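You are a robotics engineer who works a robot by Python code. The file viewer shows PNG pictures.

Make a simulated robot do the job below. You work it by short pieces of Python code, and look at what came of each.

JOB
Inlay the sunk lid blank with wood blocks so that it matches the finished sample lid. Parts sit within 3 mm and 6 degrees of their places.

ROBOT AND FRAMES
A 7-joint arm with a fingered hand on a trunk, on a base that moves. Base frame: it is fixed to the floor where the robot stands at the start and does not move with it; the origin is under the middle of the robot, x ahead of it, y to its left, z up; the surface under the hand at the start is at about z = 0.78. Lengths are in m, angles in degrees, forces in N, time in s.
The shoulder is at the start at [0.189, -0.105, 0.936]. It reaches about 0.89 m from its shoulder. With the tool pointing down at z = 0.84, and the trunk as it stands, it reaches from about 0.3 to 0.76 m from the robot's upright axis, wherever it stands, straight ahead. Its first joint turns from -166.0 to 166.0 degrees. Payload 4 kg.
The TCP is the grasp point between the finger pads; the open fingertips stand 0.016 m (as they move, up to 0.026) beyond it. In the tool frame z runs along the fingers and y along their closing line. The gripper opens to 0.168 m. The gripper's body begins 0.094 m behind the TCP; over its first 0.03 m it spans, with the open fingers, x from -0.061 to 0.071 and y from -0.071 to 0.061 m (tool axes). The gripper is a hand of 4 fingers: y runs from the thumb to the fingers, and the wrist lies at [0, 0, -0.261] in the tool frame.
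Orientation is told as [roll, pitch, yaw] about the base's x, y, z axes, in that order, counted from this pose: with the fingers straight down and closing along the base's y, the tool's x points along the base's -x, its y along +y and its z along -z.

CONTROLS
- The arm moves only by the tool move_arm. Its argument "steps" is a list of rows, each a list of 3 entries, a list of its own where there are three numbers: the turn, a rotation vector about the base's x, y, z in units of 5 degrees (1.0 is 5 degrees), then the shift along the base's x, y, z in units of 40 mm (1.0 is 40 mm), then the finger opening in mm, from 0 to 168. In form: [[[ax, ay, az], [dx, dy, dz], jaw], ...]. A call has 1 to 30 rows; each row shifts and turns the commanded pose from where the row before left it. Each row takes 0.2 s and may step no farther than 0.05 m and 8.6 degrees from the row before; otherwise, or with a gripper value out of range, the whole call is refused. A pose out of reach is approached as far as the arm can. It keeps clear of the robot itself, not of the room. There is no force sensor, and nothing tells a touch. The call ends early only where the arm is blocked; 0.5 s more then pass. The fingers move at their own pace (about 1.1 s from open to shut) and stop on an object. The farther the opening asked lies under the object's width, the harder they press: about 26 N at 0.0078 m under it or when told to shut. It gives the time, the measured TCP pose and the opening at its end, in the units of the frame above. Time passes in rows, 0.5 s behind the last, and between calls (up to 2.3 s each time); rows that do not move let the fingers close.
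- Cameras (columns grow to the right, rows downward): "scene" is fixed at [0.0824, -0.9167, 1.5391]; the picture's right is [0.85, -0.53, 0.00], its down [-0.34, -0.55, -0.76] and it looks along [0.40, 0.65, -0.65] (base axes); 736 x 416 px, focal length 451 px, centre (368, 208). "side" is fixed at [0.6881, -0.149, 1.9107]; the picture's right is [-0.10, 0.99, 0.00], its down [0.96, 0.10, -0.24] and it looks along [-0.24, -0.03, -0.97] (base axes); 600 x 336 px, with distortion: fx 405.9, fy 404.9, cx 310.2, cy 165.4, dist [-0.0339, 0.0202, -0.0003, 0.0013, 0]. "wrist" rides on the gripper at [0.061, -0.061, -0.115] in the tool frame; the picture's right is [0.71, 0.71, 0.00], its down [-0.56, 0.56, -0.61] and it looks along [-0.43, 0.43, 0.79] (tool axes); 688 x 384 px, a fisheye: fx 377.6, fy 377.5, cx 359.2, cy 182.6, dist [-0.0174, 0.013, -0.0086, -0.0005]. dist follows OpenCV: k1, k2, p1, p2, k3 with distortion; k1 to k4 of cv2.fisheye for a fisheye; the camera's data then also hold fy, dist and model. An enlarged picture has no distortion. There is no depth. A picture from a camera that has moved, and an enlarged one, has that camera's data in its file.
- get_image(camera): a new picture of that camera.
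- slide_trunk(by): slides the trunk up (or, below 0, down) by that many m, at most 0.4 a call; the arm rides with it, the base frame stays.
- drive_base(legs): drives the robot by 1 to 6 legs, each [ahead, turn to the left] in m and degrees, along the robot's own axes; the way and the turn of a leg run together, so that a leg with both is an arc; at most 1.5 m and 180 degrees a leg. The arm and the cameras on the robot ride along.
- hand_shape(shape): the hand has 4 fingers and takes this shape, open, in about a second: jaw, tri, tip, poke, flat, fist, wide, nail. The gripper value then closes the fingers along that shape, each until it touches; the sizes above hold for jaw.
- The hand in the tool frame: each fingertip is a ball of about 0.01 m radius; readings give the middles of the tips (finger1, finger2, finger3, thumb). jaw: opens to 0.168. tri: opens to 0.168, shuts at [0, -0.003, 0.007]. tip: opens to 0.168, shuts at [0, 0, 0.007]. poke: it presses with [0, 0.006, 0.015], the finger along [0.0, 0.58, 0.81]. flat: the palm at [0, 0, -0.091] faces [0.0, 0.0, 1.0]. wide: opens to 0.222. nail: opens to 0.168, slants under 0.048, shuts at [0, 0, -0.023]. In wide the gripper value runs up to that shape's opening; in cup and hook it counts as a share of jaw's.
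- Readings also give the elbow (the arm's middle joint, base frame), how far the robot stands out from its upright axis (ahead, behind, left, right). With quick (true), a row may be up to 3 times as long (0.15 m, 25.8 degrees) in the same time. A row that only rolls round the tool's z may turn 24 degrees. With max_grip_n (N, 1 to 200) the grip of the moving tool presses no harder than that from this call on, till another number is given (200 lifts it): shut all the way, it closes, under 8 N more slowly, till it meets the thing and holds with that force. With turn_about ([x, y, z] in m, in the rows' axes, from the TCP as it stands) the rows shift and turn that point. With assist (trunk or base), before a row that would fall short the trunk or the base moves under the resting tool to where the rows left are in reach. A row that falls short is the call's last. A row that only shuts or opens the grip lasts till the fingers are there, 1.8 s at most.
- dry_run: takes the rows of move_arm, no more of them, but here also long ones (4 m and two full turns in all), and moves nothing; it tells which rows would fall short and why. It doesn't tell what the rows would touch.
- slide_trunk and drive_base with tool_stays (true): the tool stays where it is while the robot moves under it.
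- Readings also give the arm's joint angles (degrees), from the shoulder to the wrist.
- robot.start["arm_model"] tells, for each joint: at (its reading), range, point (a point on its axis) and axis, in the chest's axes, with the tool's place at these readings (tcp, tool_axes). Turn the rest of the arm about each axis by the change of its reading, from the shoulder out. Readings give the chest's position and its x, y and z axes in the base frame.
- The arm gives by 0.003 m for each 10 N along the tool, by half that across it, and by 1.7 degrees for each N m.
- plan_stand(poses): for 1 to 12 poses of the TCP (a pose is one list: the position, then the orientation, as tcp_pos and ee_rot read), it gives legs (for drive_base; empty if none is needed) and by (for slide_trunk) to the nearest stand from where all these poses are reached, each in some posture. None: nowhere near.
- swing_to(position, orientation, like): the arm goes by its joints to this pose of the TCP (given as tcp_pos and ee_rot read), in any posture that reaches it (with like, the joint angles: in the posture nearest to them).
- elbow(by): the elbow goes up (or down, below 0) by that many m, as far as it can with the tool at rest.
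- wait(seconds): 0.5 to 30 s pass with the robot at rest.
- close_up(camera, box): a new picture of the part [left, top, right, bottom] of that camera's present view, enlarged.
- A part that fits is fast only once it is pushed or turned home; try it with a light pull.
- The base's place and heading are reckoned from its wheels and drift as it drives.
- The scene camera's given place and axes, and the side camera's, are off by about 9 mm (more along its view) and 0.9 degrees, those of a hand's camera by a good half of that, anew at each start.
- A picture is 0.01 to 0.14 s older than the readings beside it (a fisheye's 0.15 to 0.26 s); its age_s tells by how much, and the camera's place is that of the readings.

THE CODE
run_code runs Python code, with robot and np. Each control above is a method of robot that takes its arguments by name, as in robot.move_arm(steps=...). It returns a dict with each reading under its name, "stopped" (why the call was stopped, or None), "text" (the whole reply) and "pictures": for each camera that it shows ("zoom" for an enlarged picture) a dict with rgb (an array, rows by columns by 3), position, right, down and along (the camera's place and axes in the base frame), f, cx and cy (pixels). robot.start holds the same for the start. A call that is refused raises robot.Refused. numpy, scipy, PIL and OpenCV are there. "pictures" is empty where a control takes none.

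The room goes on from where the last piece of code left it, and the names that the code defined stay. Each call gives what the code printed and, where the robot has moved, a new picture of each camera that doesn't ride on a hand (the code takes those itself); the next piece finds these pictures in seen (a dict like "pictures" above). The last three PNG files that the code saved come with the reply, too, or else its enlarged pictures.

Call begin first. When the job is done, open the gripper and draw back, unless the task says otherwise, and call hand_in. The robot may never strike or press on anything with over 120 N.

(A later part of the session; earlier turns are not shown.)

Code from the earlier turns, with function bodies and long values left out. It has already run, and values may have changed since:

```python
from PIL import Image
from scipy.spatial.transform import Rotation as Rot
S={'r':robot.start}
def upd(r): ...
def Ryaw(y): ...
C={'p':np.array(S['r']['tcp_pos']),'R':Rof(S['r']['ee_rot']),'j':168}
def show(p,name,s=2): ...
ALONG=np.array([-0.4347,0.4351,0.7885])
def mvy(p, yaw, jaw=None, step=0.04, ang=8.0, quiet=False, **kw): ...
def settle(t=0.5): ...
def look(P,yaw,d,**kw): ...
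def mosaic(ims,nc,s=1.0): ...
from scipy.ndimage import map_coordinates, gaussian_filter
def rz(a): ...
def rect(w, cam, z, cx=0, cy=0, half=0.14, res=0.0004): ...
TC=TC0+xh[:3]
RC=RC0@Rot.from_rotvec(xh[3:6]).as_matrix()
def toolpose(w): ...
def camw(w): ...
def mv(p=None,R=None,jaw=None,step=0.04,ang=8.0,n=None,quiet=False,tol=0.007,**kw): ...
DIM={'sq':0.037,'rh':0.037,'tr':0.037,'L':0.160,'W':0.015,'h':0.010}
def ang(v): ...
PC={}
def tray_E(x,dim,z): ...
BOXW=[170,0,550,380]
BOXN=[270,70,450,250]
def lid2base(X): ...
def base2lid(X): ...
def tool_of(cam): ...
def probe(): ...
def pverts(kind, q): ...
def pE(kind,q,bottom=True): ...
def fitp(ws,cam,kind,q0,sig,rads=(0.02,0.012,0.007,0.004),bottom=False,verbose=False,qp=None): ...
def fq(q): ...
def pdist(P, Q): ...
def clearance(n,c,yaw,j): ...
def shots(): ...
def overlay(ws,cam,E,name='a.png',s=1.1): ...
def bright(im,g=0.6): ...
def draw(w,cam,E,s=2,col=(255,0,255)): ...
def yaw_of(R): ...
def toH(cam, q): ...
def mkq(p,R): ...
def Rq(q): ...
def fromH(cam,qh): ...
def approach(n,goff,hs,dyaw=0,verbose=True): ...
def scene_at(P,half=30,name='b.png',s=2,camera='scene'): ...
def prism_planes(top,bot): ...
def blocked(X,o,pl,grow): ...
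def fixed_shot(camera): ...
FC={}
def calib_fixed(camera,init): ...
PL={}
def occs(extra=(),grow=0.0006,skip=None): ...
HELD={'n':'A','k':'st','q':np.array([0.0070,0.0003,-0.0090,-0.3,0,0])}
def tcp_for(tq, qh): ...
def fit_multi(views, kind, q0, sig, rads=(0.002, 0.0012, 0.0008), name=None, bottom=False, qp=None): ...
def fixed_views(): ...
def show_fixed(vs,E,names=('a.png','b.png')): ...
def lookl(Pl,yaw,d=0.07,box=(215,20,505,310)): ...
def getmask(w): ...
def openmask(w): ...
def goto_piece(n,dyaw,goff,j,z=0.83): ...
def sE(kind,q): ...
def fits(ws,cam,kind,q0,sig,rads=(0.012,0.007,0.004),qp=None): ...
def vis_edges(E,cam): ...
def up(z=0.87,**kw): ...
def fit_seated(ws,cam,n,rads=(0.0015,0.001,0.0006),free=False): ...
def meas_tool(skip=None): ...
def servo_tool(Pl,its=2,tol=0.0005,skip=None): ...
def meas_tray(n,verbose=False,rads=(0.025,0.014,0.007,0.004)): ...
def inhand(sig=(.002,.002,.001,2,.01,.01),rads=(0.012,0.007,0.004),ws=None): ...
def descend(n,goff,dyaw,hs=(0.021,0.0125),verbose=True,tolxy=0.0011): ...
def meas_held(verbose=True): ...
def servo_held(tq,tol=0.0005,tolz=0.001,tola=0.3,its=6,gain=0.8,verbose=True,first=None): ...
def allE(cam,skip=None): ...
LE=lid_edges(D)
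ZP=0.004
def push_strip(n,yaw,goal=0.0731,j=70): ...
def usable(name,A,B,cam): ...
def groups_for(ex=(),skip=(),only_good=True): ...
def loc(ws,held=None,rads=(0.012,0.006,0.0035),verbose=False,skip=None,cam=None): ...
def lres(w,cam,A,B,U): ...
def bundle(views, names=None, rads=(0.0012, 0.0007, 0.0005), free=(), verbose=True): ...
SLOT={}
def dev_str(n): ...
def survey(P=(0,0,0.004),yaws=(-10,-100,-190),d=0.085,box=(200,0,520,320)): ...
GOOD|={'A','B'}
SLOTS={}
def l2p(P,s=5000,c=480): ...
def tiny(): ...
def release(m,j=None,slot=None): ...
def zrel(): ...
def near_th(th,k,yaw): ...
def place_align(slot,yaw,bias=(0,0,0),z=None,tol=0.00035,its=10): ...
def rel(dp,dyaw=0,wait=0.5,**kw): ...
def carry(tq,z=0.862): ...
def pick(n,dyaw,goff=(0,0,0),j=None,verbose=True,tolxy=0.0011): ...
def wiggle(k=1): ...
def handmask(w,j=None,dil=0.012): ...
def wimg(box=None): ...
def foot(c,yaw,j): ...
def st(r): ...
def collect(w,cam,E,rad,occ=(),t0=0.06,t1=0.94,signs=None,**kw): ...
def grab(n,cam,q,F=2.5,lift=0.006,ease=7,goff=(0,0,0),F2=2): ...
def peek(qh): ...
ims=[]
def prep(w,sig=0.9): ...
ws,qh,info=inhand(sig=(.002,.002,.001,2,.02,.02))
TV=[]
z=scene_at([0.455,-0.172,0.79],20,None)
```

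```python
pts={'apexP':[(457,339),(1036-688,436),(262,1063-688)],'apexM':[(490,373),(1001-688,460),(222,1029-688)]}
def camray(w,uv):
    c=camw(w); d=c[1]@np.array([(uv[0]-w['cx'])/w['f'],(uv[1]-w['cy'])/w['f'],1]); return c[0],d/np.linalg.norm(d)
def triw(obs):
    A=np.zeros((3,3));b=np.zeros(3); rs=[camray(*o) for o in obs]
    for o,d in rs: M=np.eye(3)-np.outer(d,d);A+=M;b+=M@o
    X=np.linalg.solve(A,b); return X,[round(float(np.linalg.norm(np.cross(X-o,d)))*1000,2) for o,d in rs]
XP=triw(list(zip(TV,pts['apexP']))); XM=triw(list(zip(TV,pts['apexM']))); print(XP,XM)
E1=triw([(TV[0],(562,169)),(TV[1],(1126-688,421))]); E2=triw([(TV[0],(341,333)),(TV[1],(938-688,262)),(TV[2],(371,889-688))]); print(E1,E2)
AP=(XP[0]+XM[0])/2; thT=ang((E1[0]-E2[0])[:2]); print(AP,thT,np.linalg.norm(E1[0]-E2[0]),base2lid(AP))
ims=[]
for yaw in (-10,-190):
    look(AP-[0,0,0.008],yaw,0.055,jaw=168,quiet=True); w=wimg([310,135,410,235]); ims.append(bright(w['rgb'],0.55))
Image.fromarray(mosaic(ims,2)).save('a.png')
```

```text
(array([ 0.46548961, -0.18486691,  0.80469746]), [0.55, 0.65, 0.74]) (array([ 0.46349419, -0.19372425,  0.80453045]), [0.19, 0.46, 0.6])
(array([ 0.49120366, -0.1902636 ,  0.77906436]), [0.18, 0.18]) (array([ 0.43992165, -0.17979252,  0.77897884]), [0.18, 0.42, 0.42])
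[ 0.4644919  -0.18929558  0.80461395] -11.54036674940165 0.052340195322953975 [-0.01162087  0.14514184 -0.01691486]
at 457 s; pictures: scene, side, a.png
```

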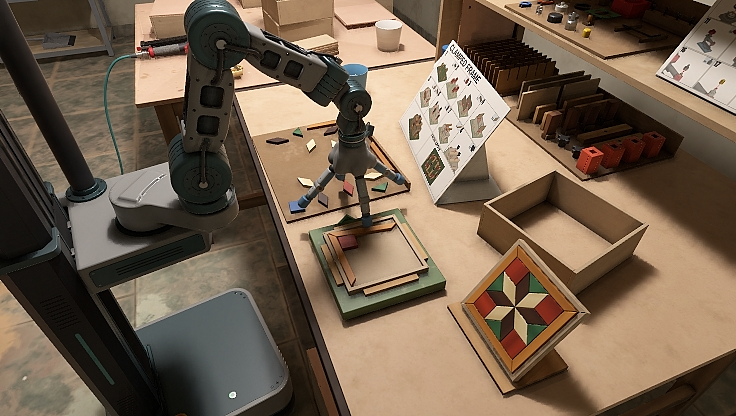

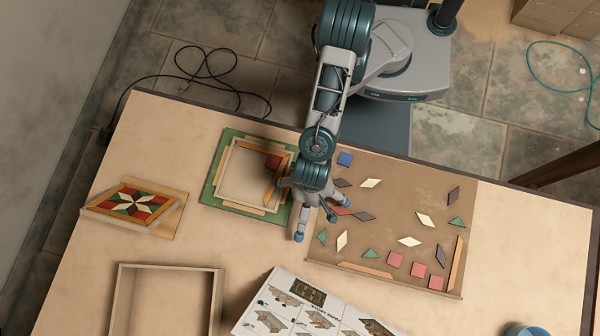

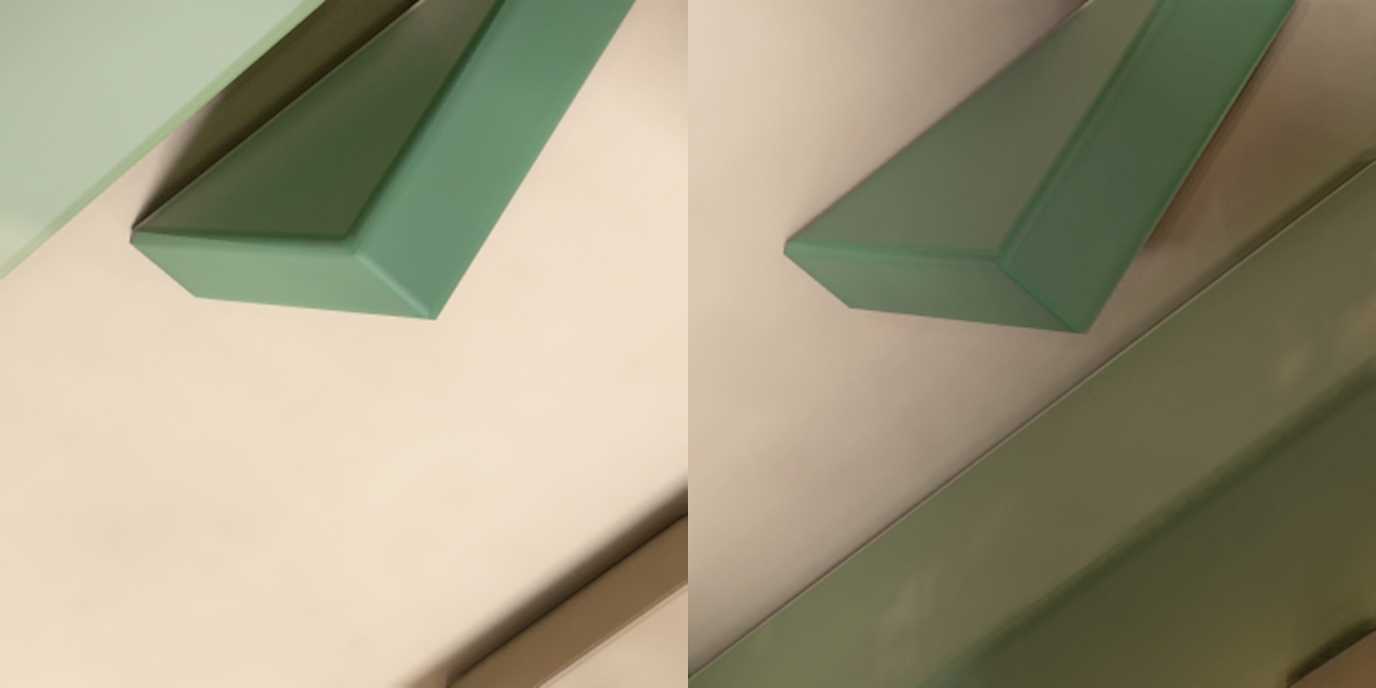

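```python
ZTAB=0.779; B0=np.array([AP[0],AP[1],ZTAB]); uT=rz(thT)[:,1]; xT=rz(thT)[:,0]
RT=Rot.from_rotvec(xT*np.radians(-28)).as_matrix()@Ryaw(thT); print('tool z',RT[:,2].round(2),'tool y',RT[:,1].round(2))
def tcpN(y,z,j): return B0+uT*(y-145.1)/1000+np.array([0,0,z/1000])-RT@np.array([0,-(j/2000+0.0093),0.007])
def whereN():
    w=wimg(BOXW); p,R=toolpose(w); f=np.array(S['r']['fingertips']); out=[]
    for i in (3,1):
        X=p+R@f[i]-B0; out.append(np.array([X@xT,X@uT+0.1451,X[2]])*1000)
    return w,p,out
up(0.88); mvy([0.47,-0.16,0.89],thT,jaw=12,quiet=True); settle()
mv(tcpN(150,75,12),RT,ang=4); settle()
mv(tcpN(138,50,12),step=0.006); settle(); w,p,o=whereN(); print(o)
OFF=C['p']-p
mv(tcpN(136,39,12)+OFF*0.7,step=0.004); settle(); w,p,o=whereN(); print(o,(C['p']-p).round(4))
z=scene_at(AP+[0,0,0.015],28,None)
Image.fromarray(mosaic([bright(w['rgb'],0.7),bright(wimg(BOXN)['rgb'],0.7)],2)).save('a.png'); show(bright(z['rgb'],0.7),'b.png',1.5)
```

```text
tool z [-0.09 -0.46 -0.88] tool y [ 0.18  0.87 -0.47]
t 466.6 tcp [0.4685, -0.1684, 0.853] [-27.9, 0.2, -11.2] err [-0.3 -0.4  0. ] [0.14 0.18 0.34] w 0.0168 q [47.1, -68.1, 17.9, 118.7, 40.1, 52.2, -88.2]
t 468.4 tcp [0.4661, -0.1812, 0.8277] [-27.9, 0.2, -11.2] err [-0.3 -1.4 -0.3] [0.14 0.18 0.34] w 0.0168 q [50.7, -70.2, 21.7, 119.0, 37.1, 48.3, -85.6]
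[array([  0.12347449, 137.66432987,  51.11228857]), array([ -1.6207429 , 165.71189083,  36.15260842])]
t 470.0 tcp [0.4676, -0.1823, 0.8162] [-27.9, 0.2, -11.2] err [ 1.3 -0.9 -0.4] [0.14 0.18 0.34] w 0.0168 q [50.9, -69.9, 23.4, 119.3, 35.8, 46.5, -84.2]
[array([  1.6241156 , 136.88111749,  38.97217626]), array([ -0.11172629, 164.91741153,  23.99041837])] [-0.001   0.      0.0001]
at 471 s; pictures: scene, side, a.png, b.png
```

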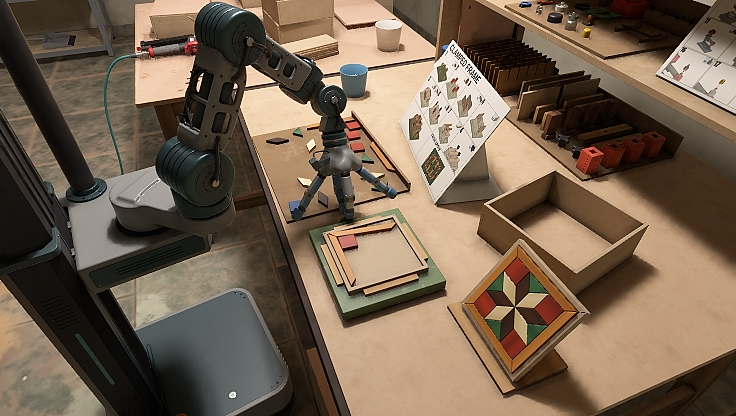

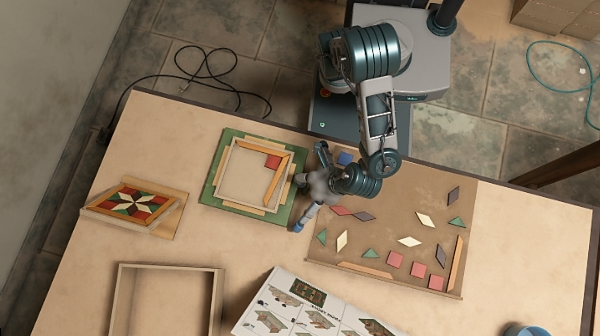

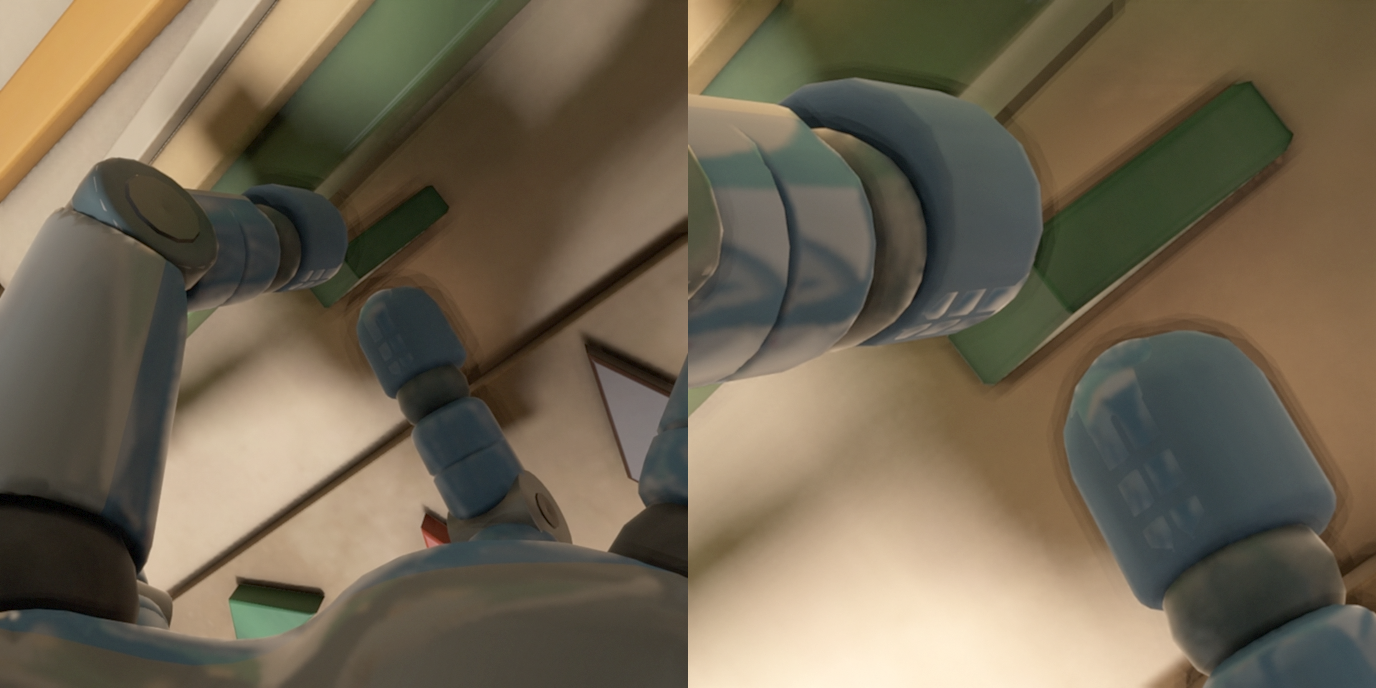

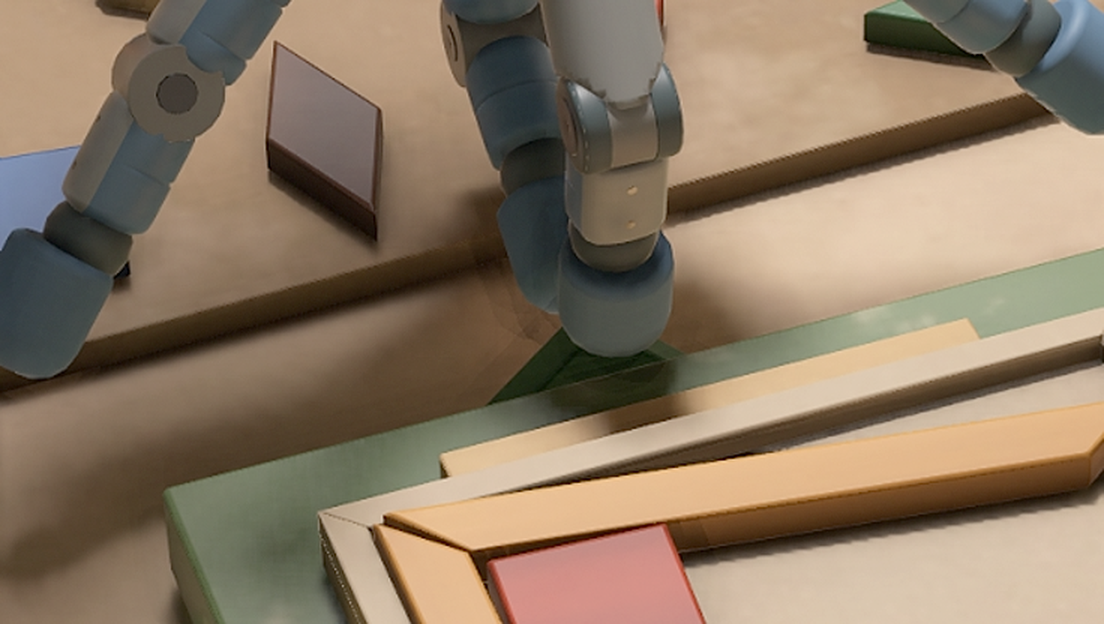

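```python
def look(P,yaw,d,**kw):
    p=np.array(P)-d*(Ryaw(yaw)@ALONG)
    assert p[2]>0.857, 'too low for open fingers'
    mvy(p,yaw,**kw); settle()
ims=[]; OFF=C['p']-p
for y,z in ((136.5,34),(139.5,34.2),(142,34.3),(145,32),(143.5,28),(142.3,25.8)):
    mv(tcpN(y,z,13)+OFF,step=0.0015,quiet=True); settle(); w,p,o=whereN(); print((y,z),o[0].round(1),o[1].round(1),((C['p']-p)*1000).round(1),S['r']['gripper_width']); ims.append(bright(wimg(BOXN)['rgb'],0.6))
    if np.linalg.norm(C['p']-p)>0.0032: print('resisted'); break
Image.fromarray(mosaic(ims,3,0.75)).save('a.png')
```

```text
(136.5, 34) [ -0.2 136.8  35.1] [ -1.9 164.8  20.1] [-0.3  0.3 -0.7] 0.0168
(139.5, 34.2) [  0.8 139.5  34.4] [ -0.9 167.5  19.4] [-1.3  0.9  0.2] 0.0168
(142, 34.3) [ -0.8 140.7  33.5] [ -2.5 168.7  18.5] [0.6 1.8 1.2] 0.0168
(145, 32) [  0.2 144.9  32.1] [ -1.5 172.9  17.1] [-0.7  0.9  0.3] 0.0168
(143.5, 28) [ -0.6 143.4  27.8] [ -2.3 171.5  12.8] [0.1 0.6 0.6] 0.0168
(142.3, 25.8) [ -0.5 142.2  27. ] [ -2.3 170.3  12. ] [ 0.1  0.6 -0.8] 0.0168
at 479 s; pictures: scene, side, a.png
```

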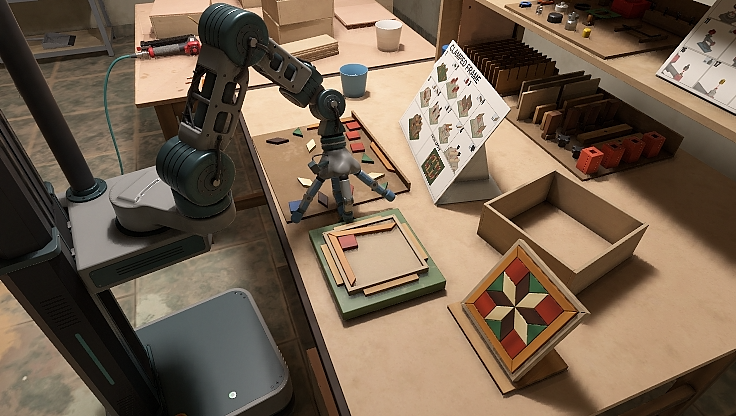

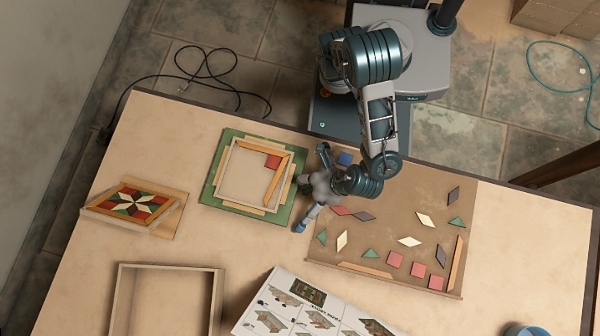

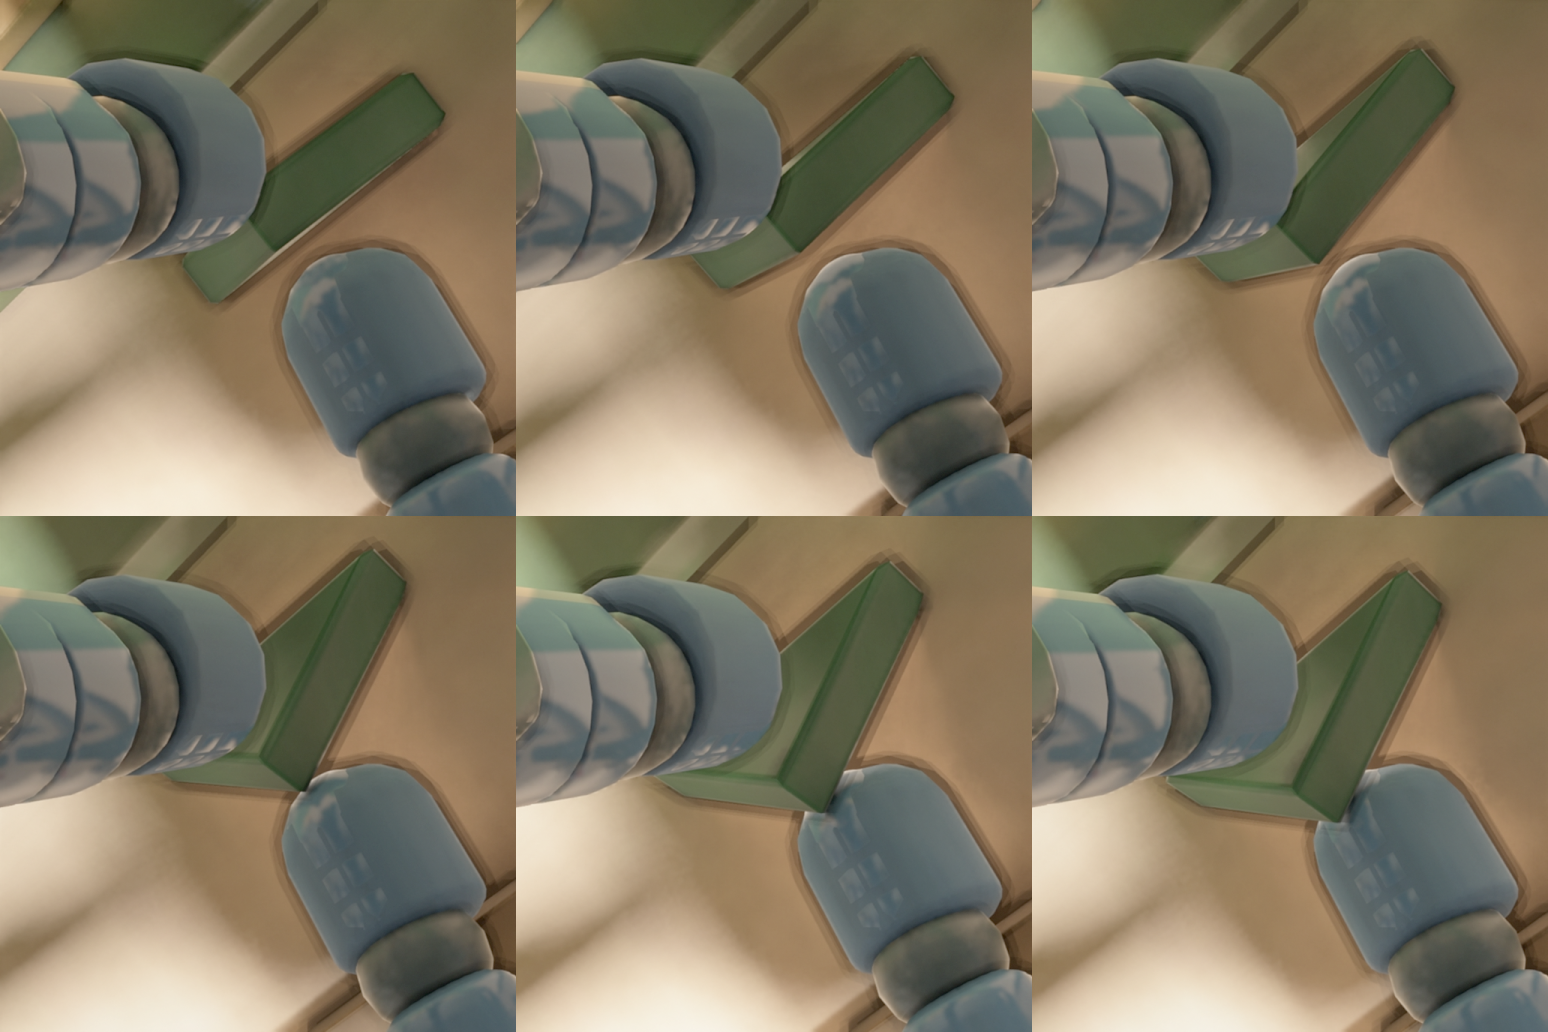

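```python
r=mv(jaw=0,n=1,quiet=True,max_grip_n=3); r=settle(1); print(st(r)); ims=[bright(wimg(BOXN)['rgb'],0.6)]
mv(C['p']+uT*0.002+[0,0,0.006],step=0.002,quiet=True); r=settle(); print(st(r)); w=wimg(BOXN); ims.append(bright(w['rgb'],0.6))
Image.fromarray(mosaic(ims,2)).save('a.png')
```

```text
t 481.0 w 5.0 f2 12.6 6.5 th -11.5 6.9 f1 115.1 -4.5 f3 -111.5 -2.7 z 0.8046
t 482.7 w 5.0 f2 12.6 6.5 th -11.5 6.9 f1 113.1 -3.6 f3 -117.3 -6.5 z 0.8098
at 483 s; pictures: scene, side, a.png
```

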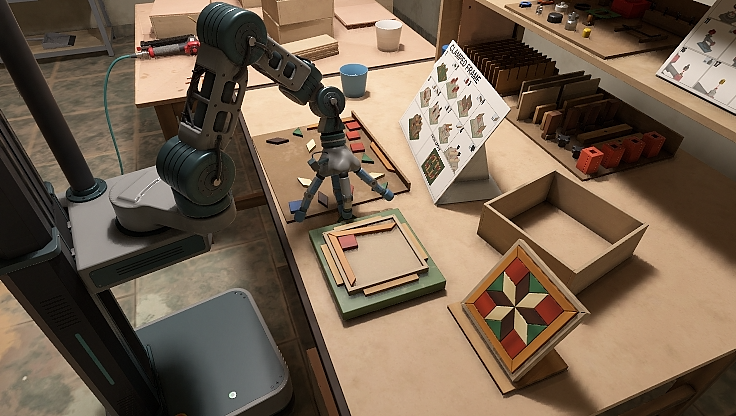

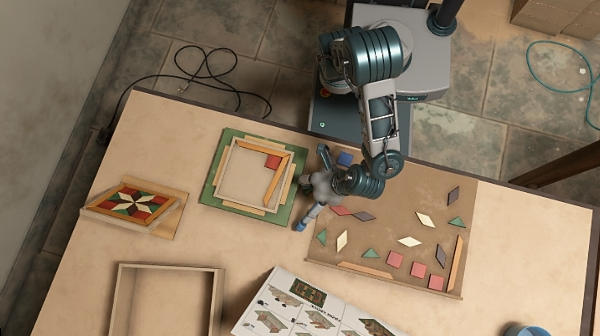

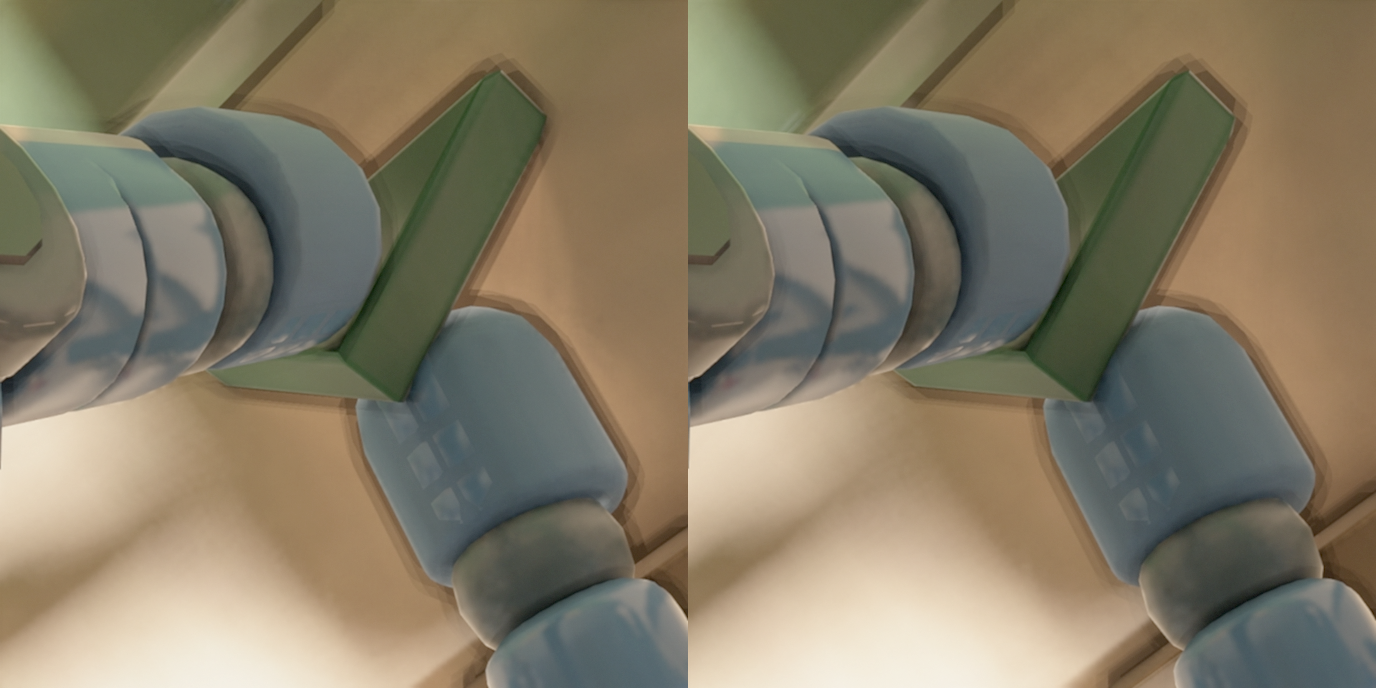

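```python
def ray_plane_y(w,uv,y):
    d=RC@np.array([(uv[0]-w['cx'])/w['f'],(uv[1]-w['cy'])/w['f'],1]); return TC+d*(y-TC[1])/d[1]
for uv,y in (((342,352),-0.004),((402,400),0.005),((503,68),-0.004),((546,116),0.005),((222,386),0.005)): print((ray_plane_y(w,uv,y)*1000).round(1))
mv(C['p']+uT*0.004+[0,0,0.07],step=0.01,quiet=True); print(st(S['r']))
mv(R=Ryaw(-9.76),ang=4,quiet=True); C['yaw']=-9.76; print(st(S['r']),S['r']['joint angles'])
mvy(lid2base([0.005,0.0,0.052]),-9.76,step=0.015); settle(); print(st(S['r']))
ws=shots(); z=fixed_shot('scene'); Image.fromarray(mosaic([bright(w_['rgb'],0.7) for w_ in ws],2)).save('a.png'); Image.fromarray(draw(z,FC['scene'],[e for e in LE if e[0] in('out','cleat')],2)).save('b.png')
```

```text
[ 2.1 -4.  -2.8]
[ 1.9  5.  -2.1]
[26.9 -4.  26.7]
[26.   5.  29.6]
[-29.2   5.   30.5]
t 484.7 w 5.0 f2 12.6 6.5 th -11.5 6.9 f1 113.1 -3.6 f3 -117.3 -6.5 z 0.8796
t 486.8 w 5.0 f2 12.6 6.5 th -11.5 6.9 f1 113.1 -3.6 f3 -117.3 -6.5 z 0.8778 [62.4, -58.5, 8.4, 115.4, 0.4, 56.0, -84.9]
t 489.7 tcp [0.4558, -0.3356, 0.8742] [-0.3, -0.1, -9.4] err [-0.5 -0.4  0.7] [-0.31 -0.05  0.36] w 0.0042 q [74.1, -47.5, 20.8, 99.8, 0.2, 59.3, -107.4]
t 490.2 w 4.2 f2 12.6 6.5 th -11.5 6.9 f1 112.5 -3.1 f3 -117.3 -6.5 z 0.8741
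at 490 s; pictures: scene, side, a.png, b.png
```

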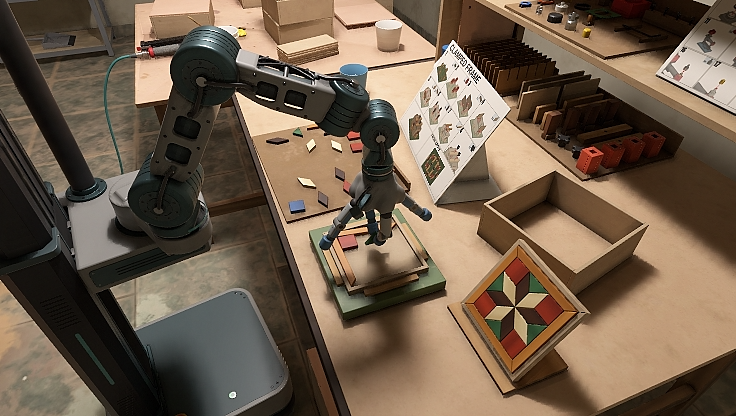

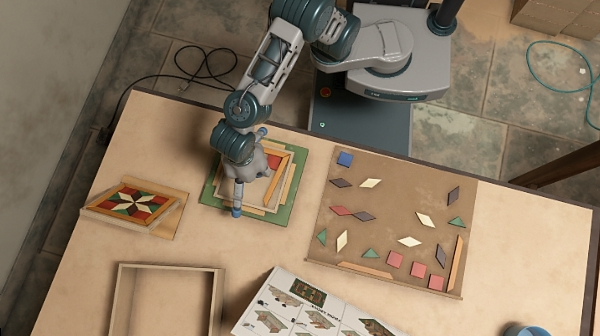

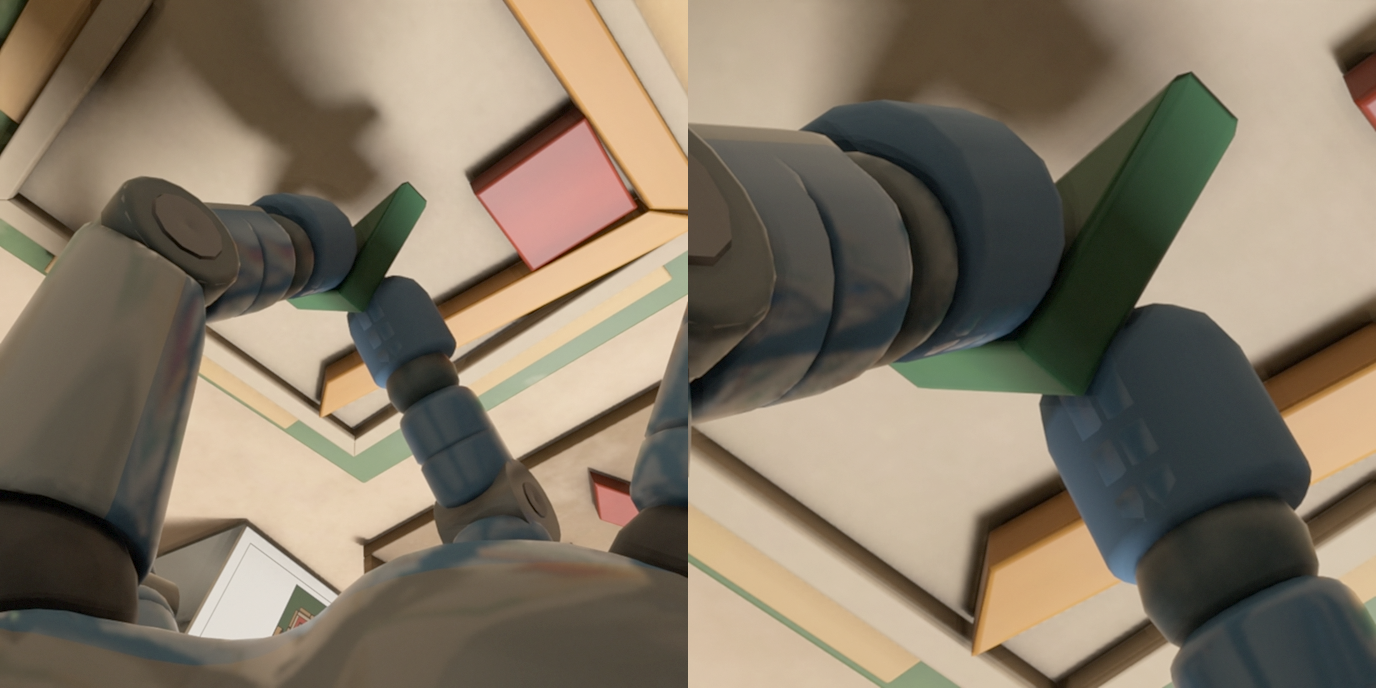

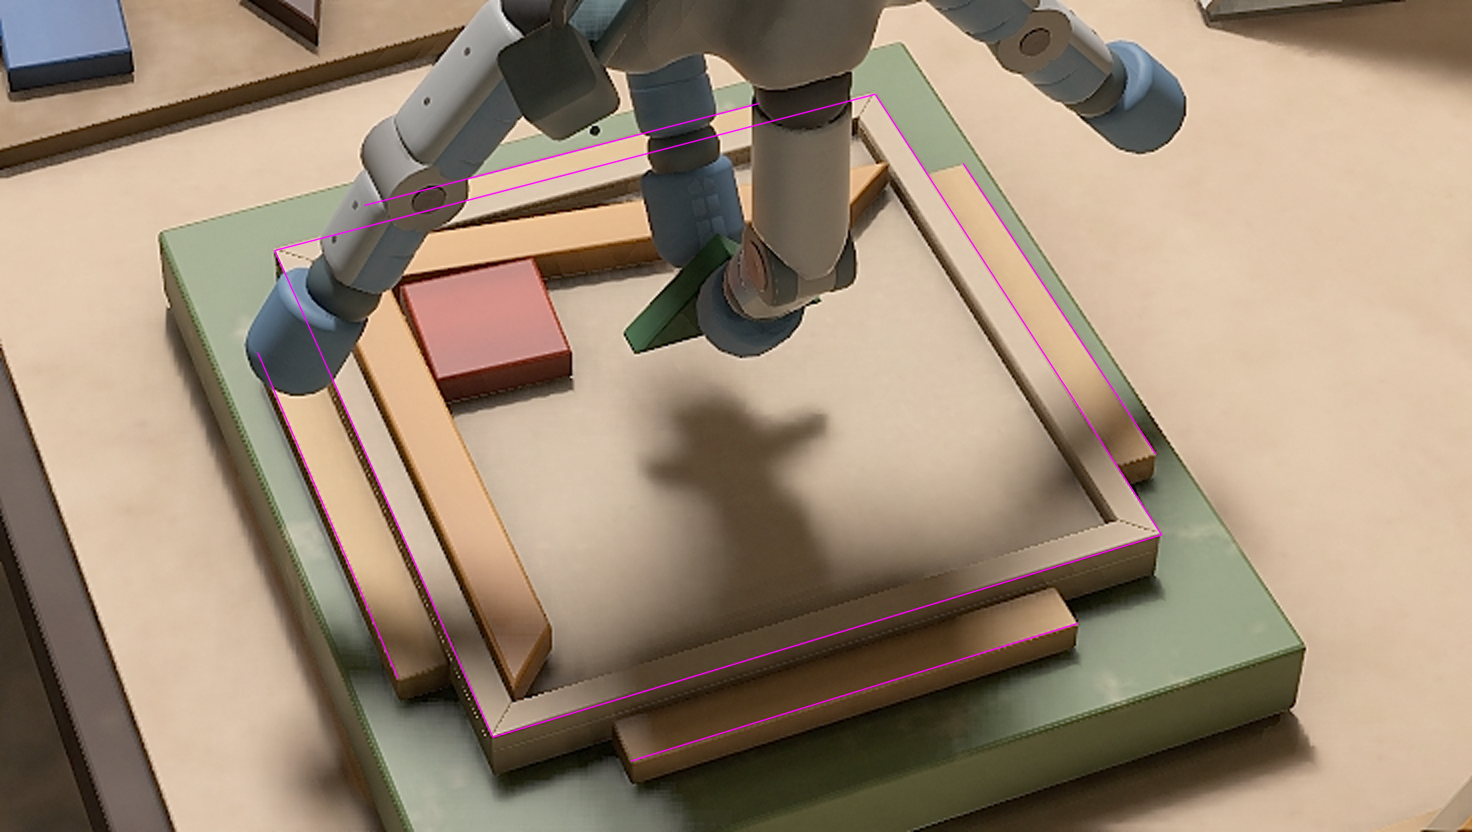

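```python
GOOD-={'B','S1'}
mvy(lid2base([0.005,-0.002,0.027]),-9.76,step=0.006,quiet=True); settle()
for z in (0.023,0.0205,0.019):
    mvy(lid2base([0.005,-0.002,z]),-9.76,step=0.002,quiet=True); r=settle(); print(z,st(r),base2lid(r['tcp_pos']).round(4))
ims=[bright(wimg(BOXN)['rgb'],0.7)]
mv(jaw=16,n=1,quiet=True); mv(jaw=40,n=2,quiet=True); settle(); ims.append(bright(wimg(BOXN)['rgb'],0.7))
z=fixed_shot('scene'); Image.fromarray(mosaic(ims,2)).save('a.png'); show(bright(z['rgb'],0.7),'b.png',1.5)
```

```text
0.023 t 493.3 w 3.1 f2 14.6 7.5 th -11.5 6.9 f1 112.5 -3.1 f3 -117.3 -6.5 z 0.8427 [ 0.0055 -0.0044  0.0212]
0.0205 t 494.4 w 3.1 f2 12.4 7.4 th -11.5 6.9 f1 112.5 -3.1 f3 -117.3 -6.5 z 0.8421 [ 0.0049 -0.0023  0.0206]
0.019 t 495.3 w 3.1 f2 12.4 7.4 th -11.4 6.7 f1 112.5 -3.1 f3 -117.3 -6.5 z 0.8410 [ 0.0054 -0.0029  0.0195]
at 498 s; pictures: scene, side, a.png, b.png
```

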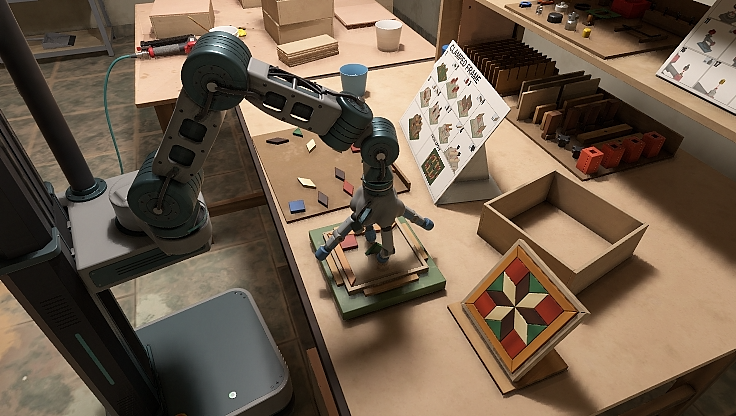

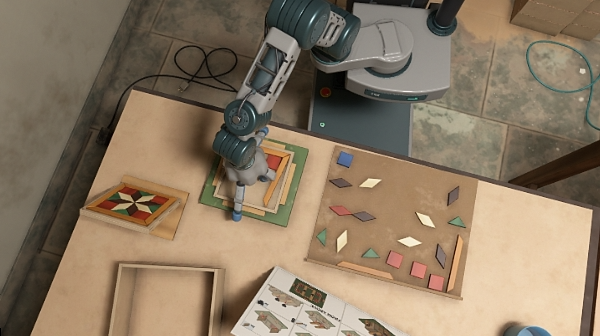

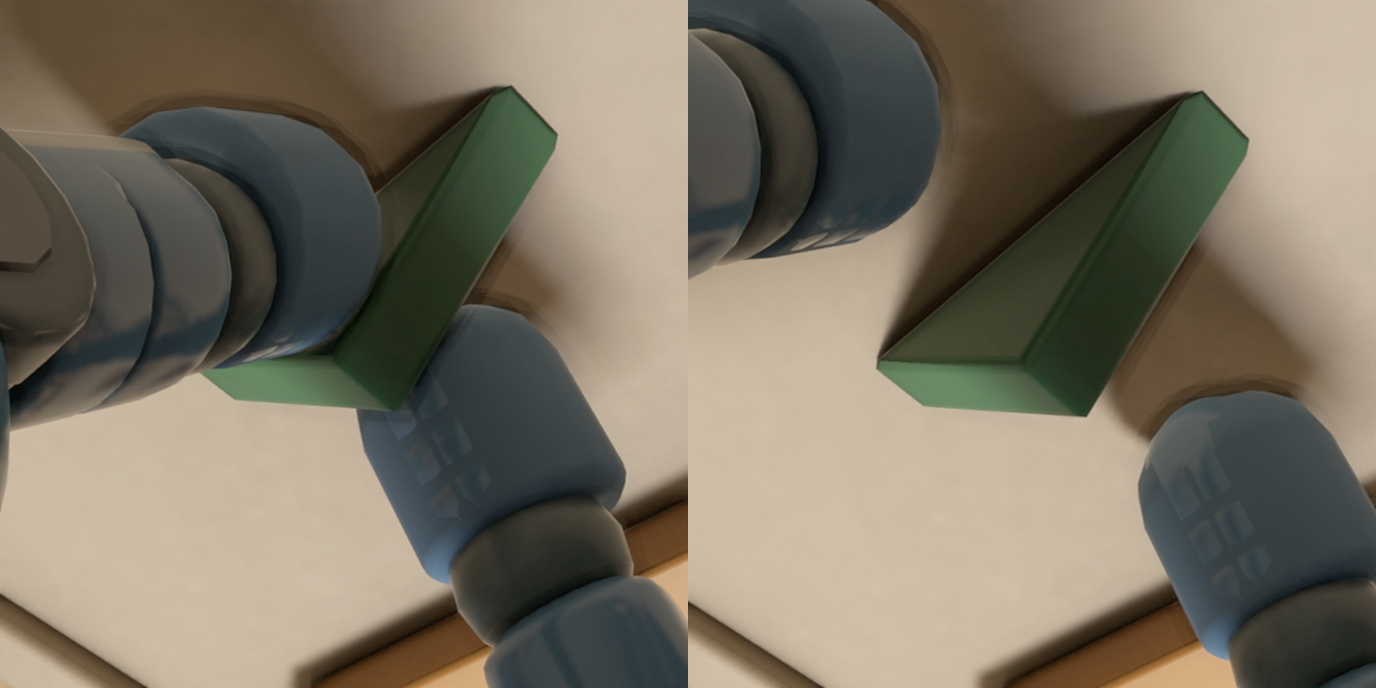

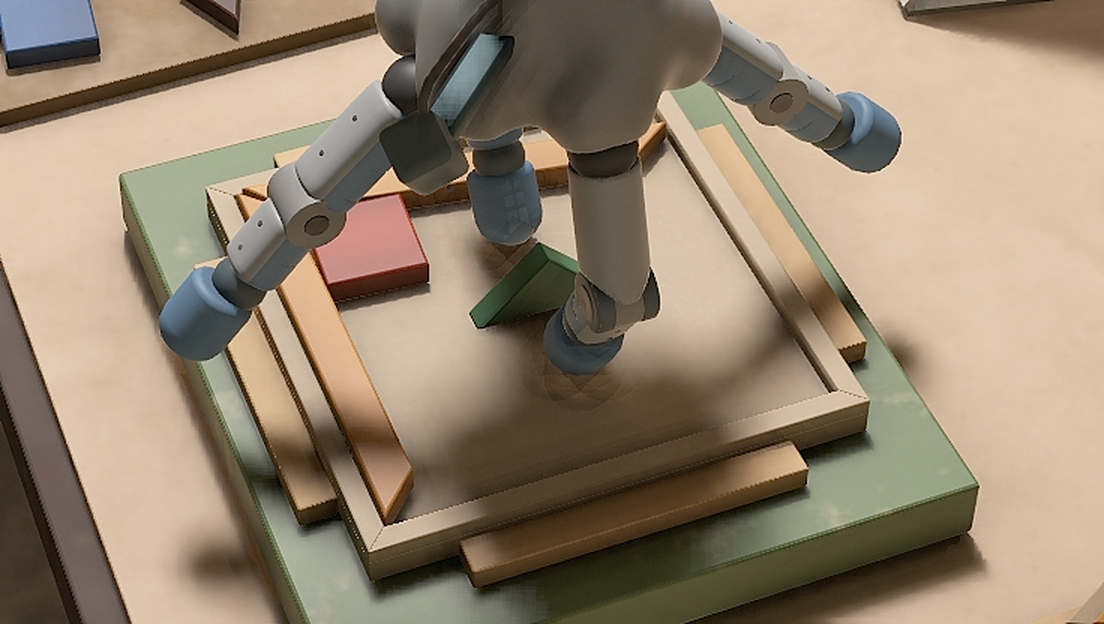

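```python
mvy(lid2base([0.005,-0.002,0.0265]),-9.76,step=0.004,quiet=True)
mvy(lid2base([0.005,-0.0335,0.0275]),-9.76,step=0.002,quiet=True); settle(1)
up(0.89)
GOOD-={'A'}
def topview(w,cam,z=ZP,half=0.096,res=0.0002): return bright(rect(w,cam,z,0,0,half,res),0.75)
vs=survey(P=(0,0.01,0.004),yaws=(-10,-100,-190),d=0.12)
Image.fromarray(mosaic([topview(w,c,res=0.00025) for w,c,_ in vs],2)).save('a.png')
```

```text
at 513 s; pictures: scene, side, a.png
```

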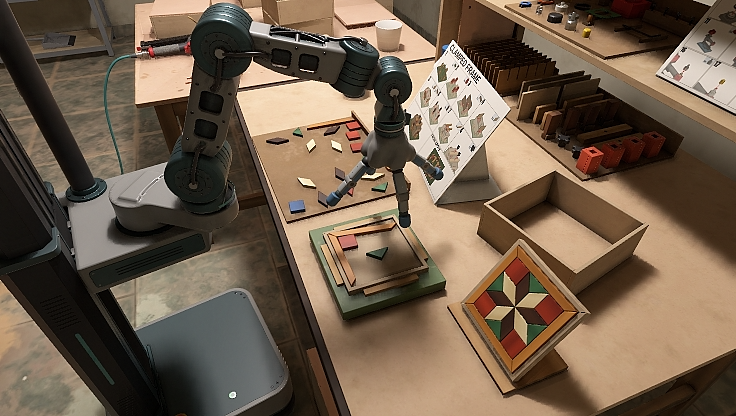

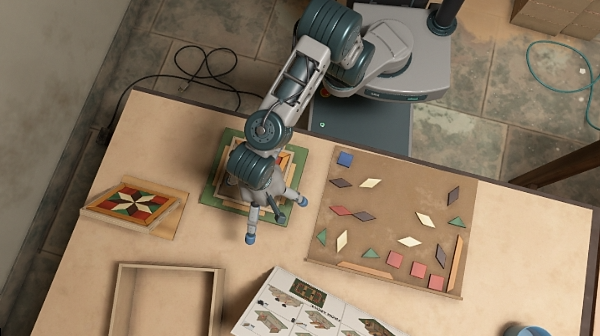

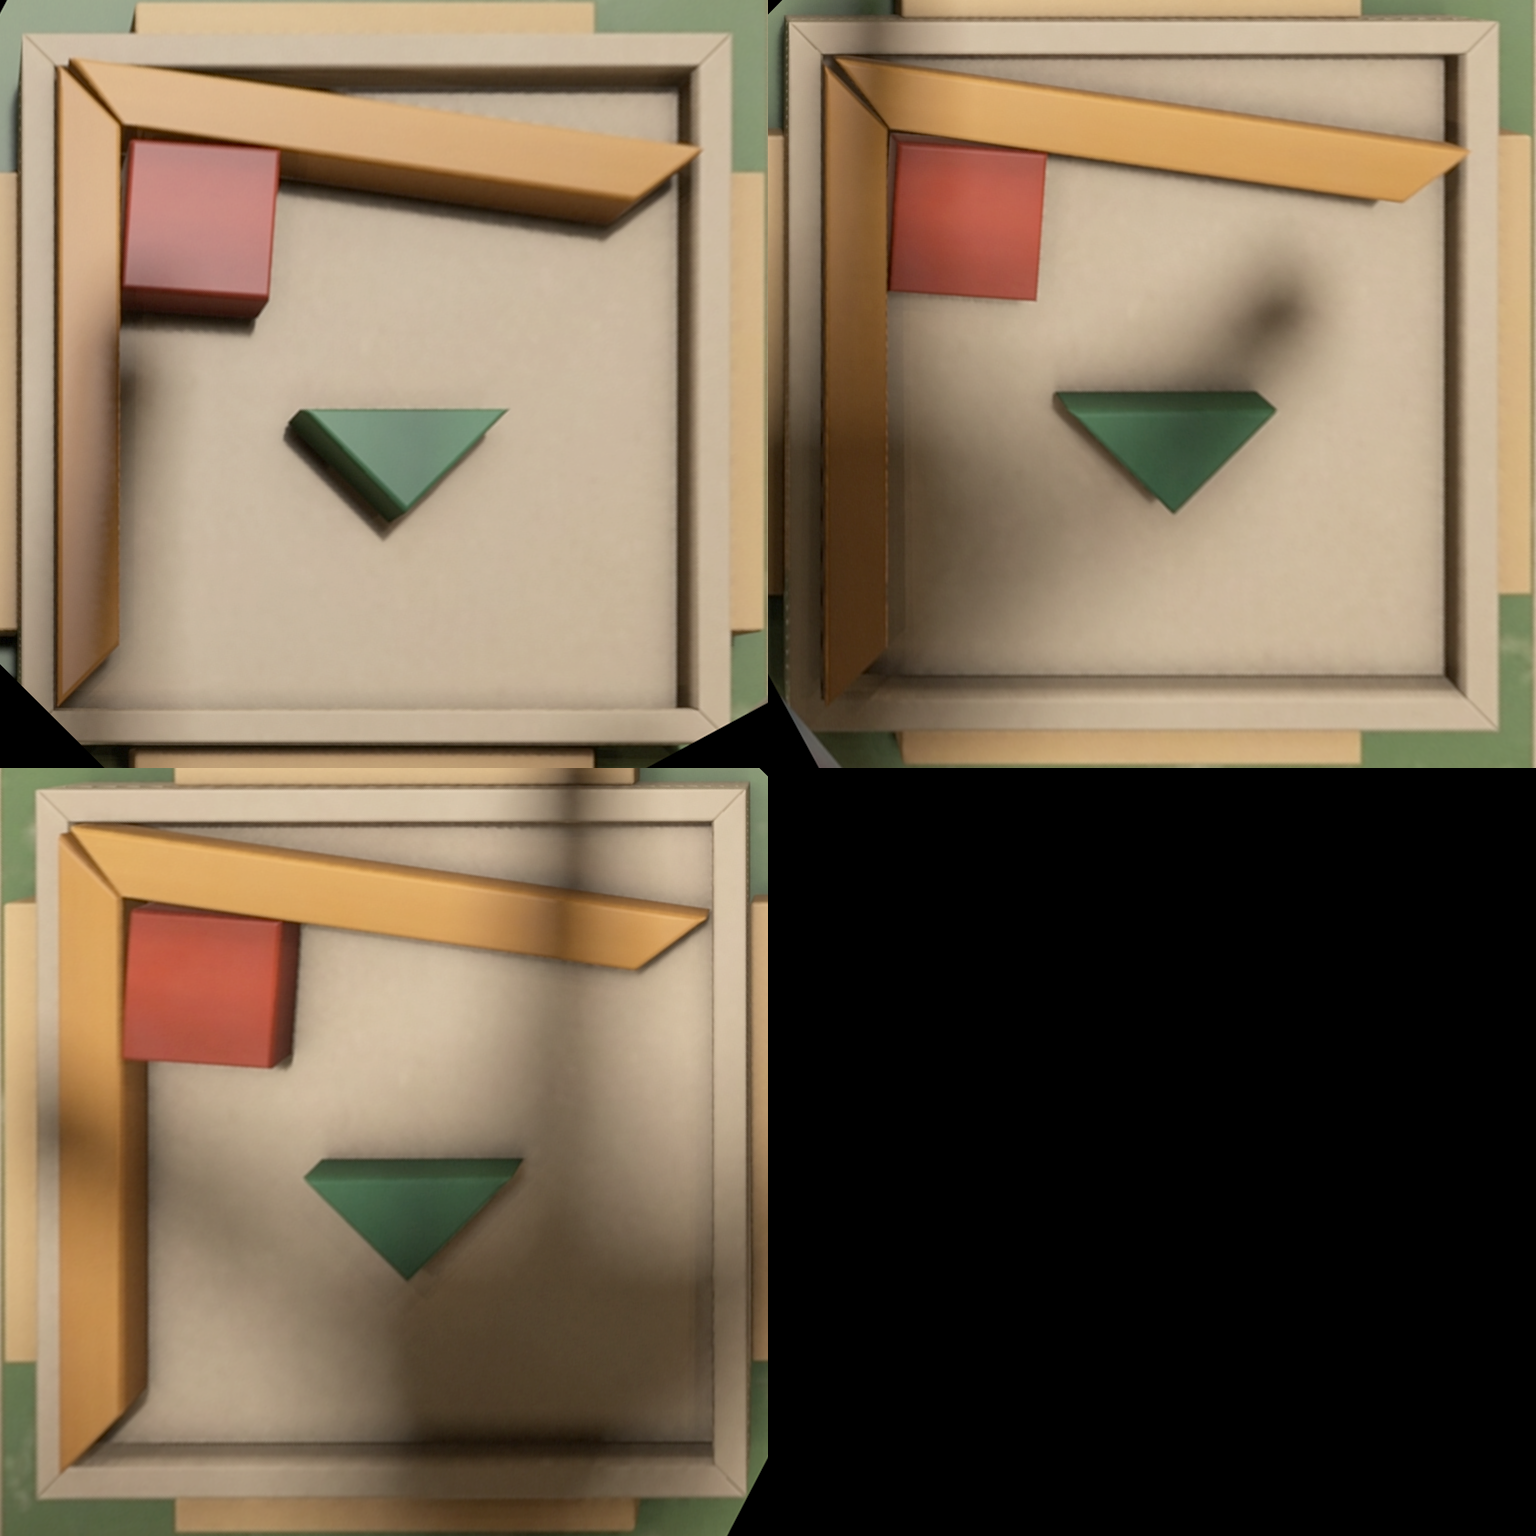

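```python
PL['B'][1]=np.array([-0.0007,0.0624,ZP,171.64,0,0]); PL['S1'][1]=np.array([-0.046,0.041,ZP,-3.4,0,0]); PL['T1']=['tr',np.array([0.0053,-0.015,ZP,180.3,0,0])]; PC.pop('T1',None); SLOT['T1']=SLOTS['tr1'][1]
bundle(vs,rads=(0.002,0.0012,0.0007,0.0005)); GOOD|=set(PL)
ZPUSH=0.0155
def goL(P,yaw,j,z=ZPUSH,skip=None):
    up(0.862); mvy(lid2base([P[0],P[1],0.041]),yaw,jaw=j,quiet=True,tol=0.01); mvy(lid2base([P[0],P[1],0.030]),yaw,step=0.006,quiet=True); settle()
    ws,cam,pt,Rt=servo_tool([P[0],P[1],0.027],its=2,tol=0.001,skip=skip)
    ws,cam,pt,Rt=servo_tool([P[0],P[1],z+0.002],its=1,tol=0.0008,skip=skip)
    ws,cam,pt,Rt=servo_tool([P[0],P[1],z],its=2,tol=0.0008,skip=skip); print('at',(pt*1000).round(2),loc.info)
    return ws,cam,pt,Rt
def track(ws,cam,names,rads=(0.002,0.0012,0.0007,0.0005),verbose=True):
    bundle([[w,cam,True] for w in ws],names,rads=rads,verbose=verbose)
GOOD-={'B'}
ws,cam,pt,Rt=goL([0.042,0.033],-99.76,9)
base=C['p']-lid2base(pt)
for y in (0.040,0.046,0.051,0.055):
    mvy(lid2base([0.042,y,ZPUSH])+base,C['yaw'],step=0.002,quiet=True); settle()
    PL['B'][1]=np.array([0.0,0.0624+(y-0.039)*0.6,ZP,171.64+(y-0.039)/0.019*8.36,0,0])
    ws,cam,pt,Rt=meas_tool(); track(ws,cam,['B'],rads=(0.003,0.002,0.0012,0.0007)); print('  tool',(pt*1000).round(2),'lag',((C['p']-base-lid2base(pt))*1000).round(1))
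    if np.linalg.norm((C['p']-base-lid2base(pt))[:2])>0.003: print('resisted'); break
overlay(ws,cam,allE(cam))
```

```text
A -73.83 -1.28 4.00 th -90.26 tilt 0.00 0.00 n 211 med 0.48 inl 0.88 | off -0.53 -1.28 (1.38) -0.26 deg
B -0.48 61.49 4.00 th 171.73 tilt 0.00 0.00 n 267 med 0.32 inl 0.91 | off -0.48 -11.81 (11.82) -8.27 deg
S1 -46.20 40.44 4.00 th -3.94 tilt 0.00 0.00 n 198 med 0.32 inl 0.85 | off -0.03 -5.73 (5.73) -3.94 deg
T1 5.32 -15.26 4.00 th 180.13 tilt 0.00 0.00 n 244 med 0.56 inl 0.65 | off 5.32 -71.45 (71.64) 0.13 deg
at [41.02 32.71 17.3 ] {'n': 202, 'med': 0.23, 'inl': 0.91, 'dx': array([-0.9 ,  0.98,  0.19,  0.3 , -0.09,  0.44])}
B -0.17 63.98 4.00 th 172.67 tilt 0.00 0.00 n 91 med 0.21 inl 0.97 | off -0.17 -9.31 (9.32) -7.33 deg
  tool [42.67 40.08 14.07] lag [-0.7  0.   1.4]
B 0.33 68.09 4.00 th 175.82 tilt 0.00 0.00 n 92 med 0.14 inl 0.99 | off 0.33 -5.21 (5.22) -4.18 deg
  tool [43.   46.63 12.76] lag [-1.1 -0.5  2.7]
B 0.61 70.94 4.00 th 178.04 tilt 0.00 0.00 n 91 med 0.12 inl 0.99 | off 0.61 -2.36 (2.44) -1.96 deg
  tool [44.31 51.9  13.2 ] lag [-2.4 -0.5  2.3]
B -1.43 73.95 4.00 th 178.48 tilt 0.00 0.00 n 43 med 0.21 inl 0.79 | off -1.43 0.65 (1.57) -1.52 deg
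  tool [43.38 56.81 13.92] lag [-1.7 -1.6  1.6]
at 528 s; pictures: scene, side, a.png
```

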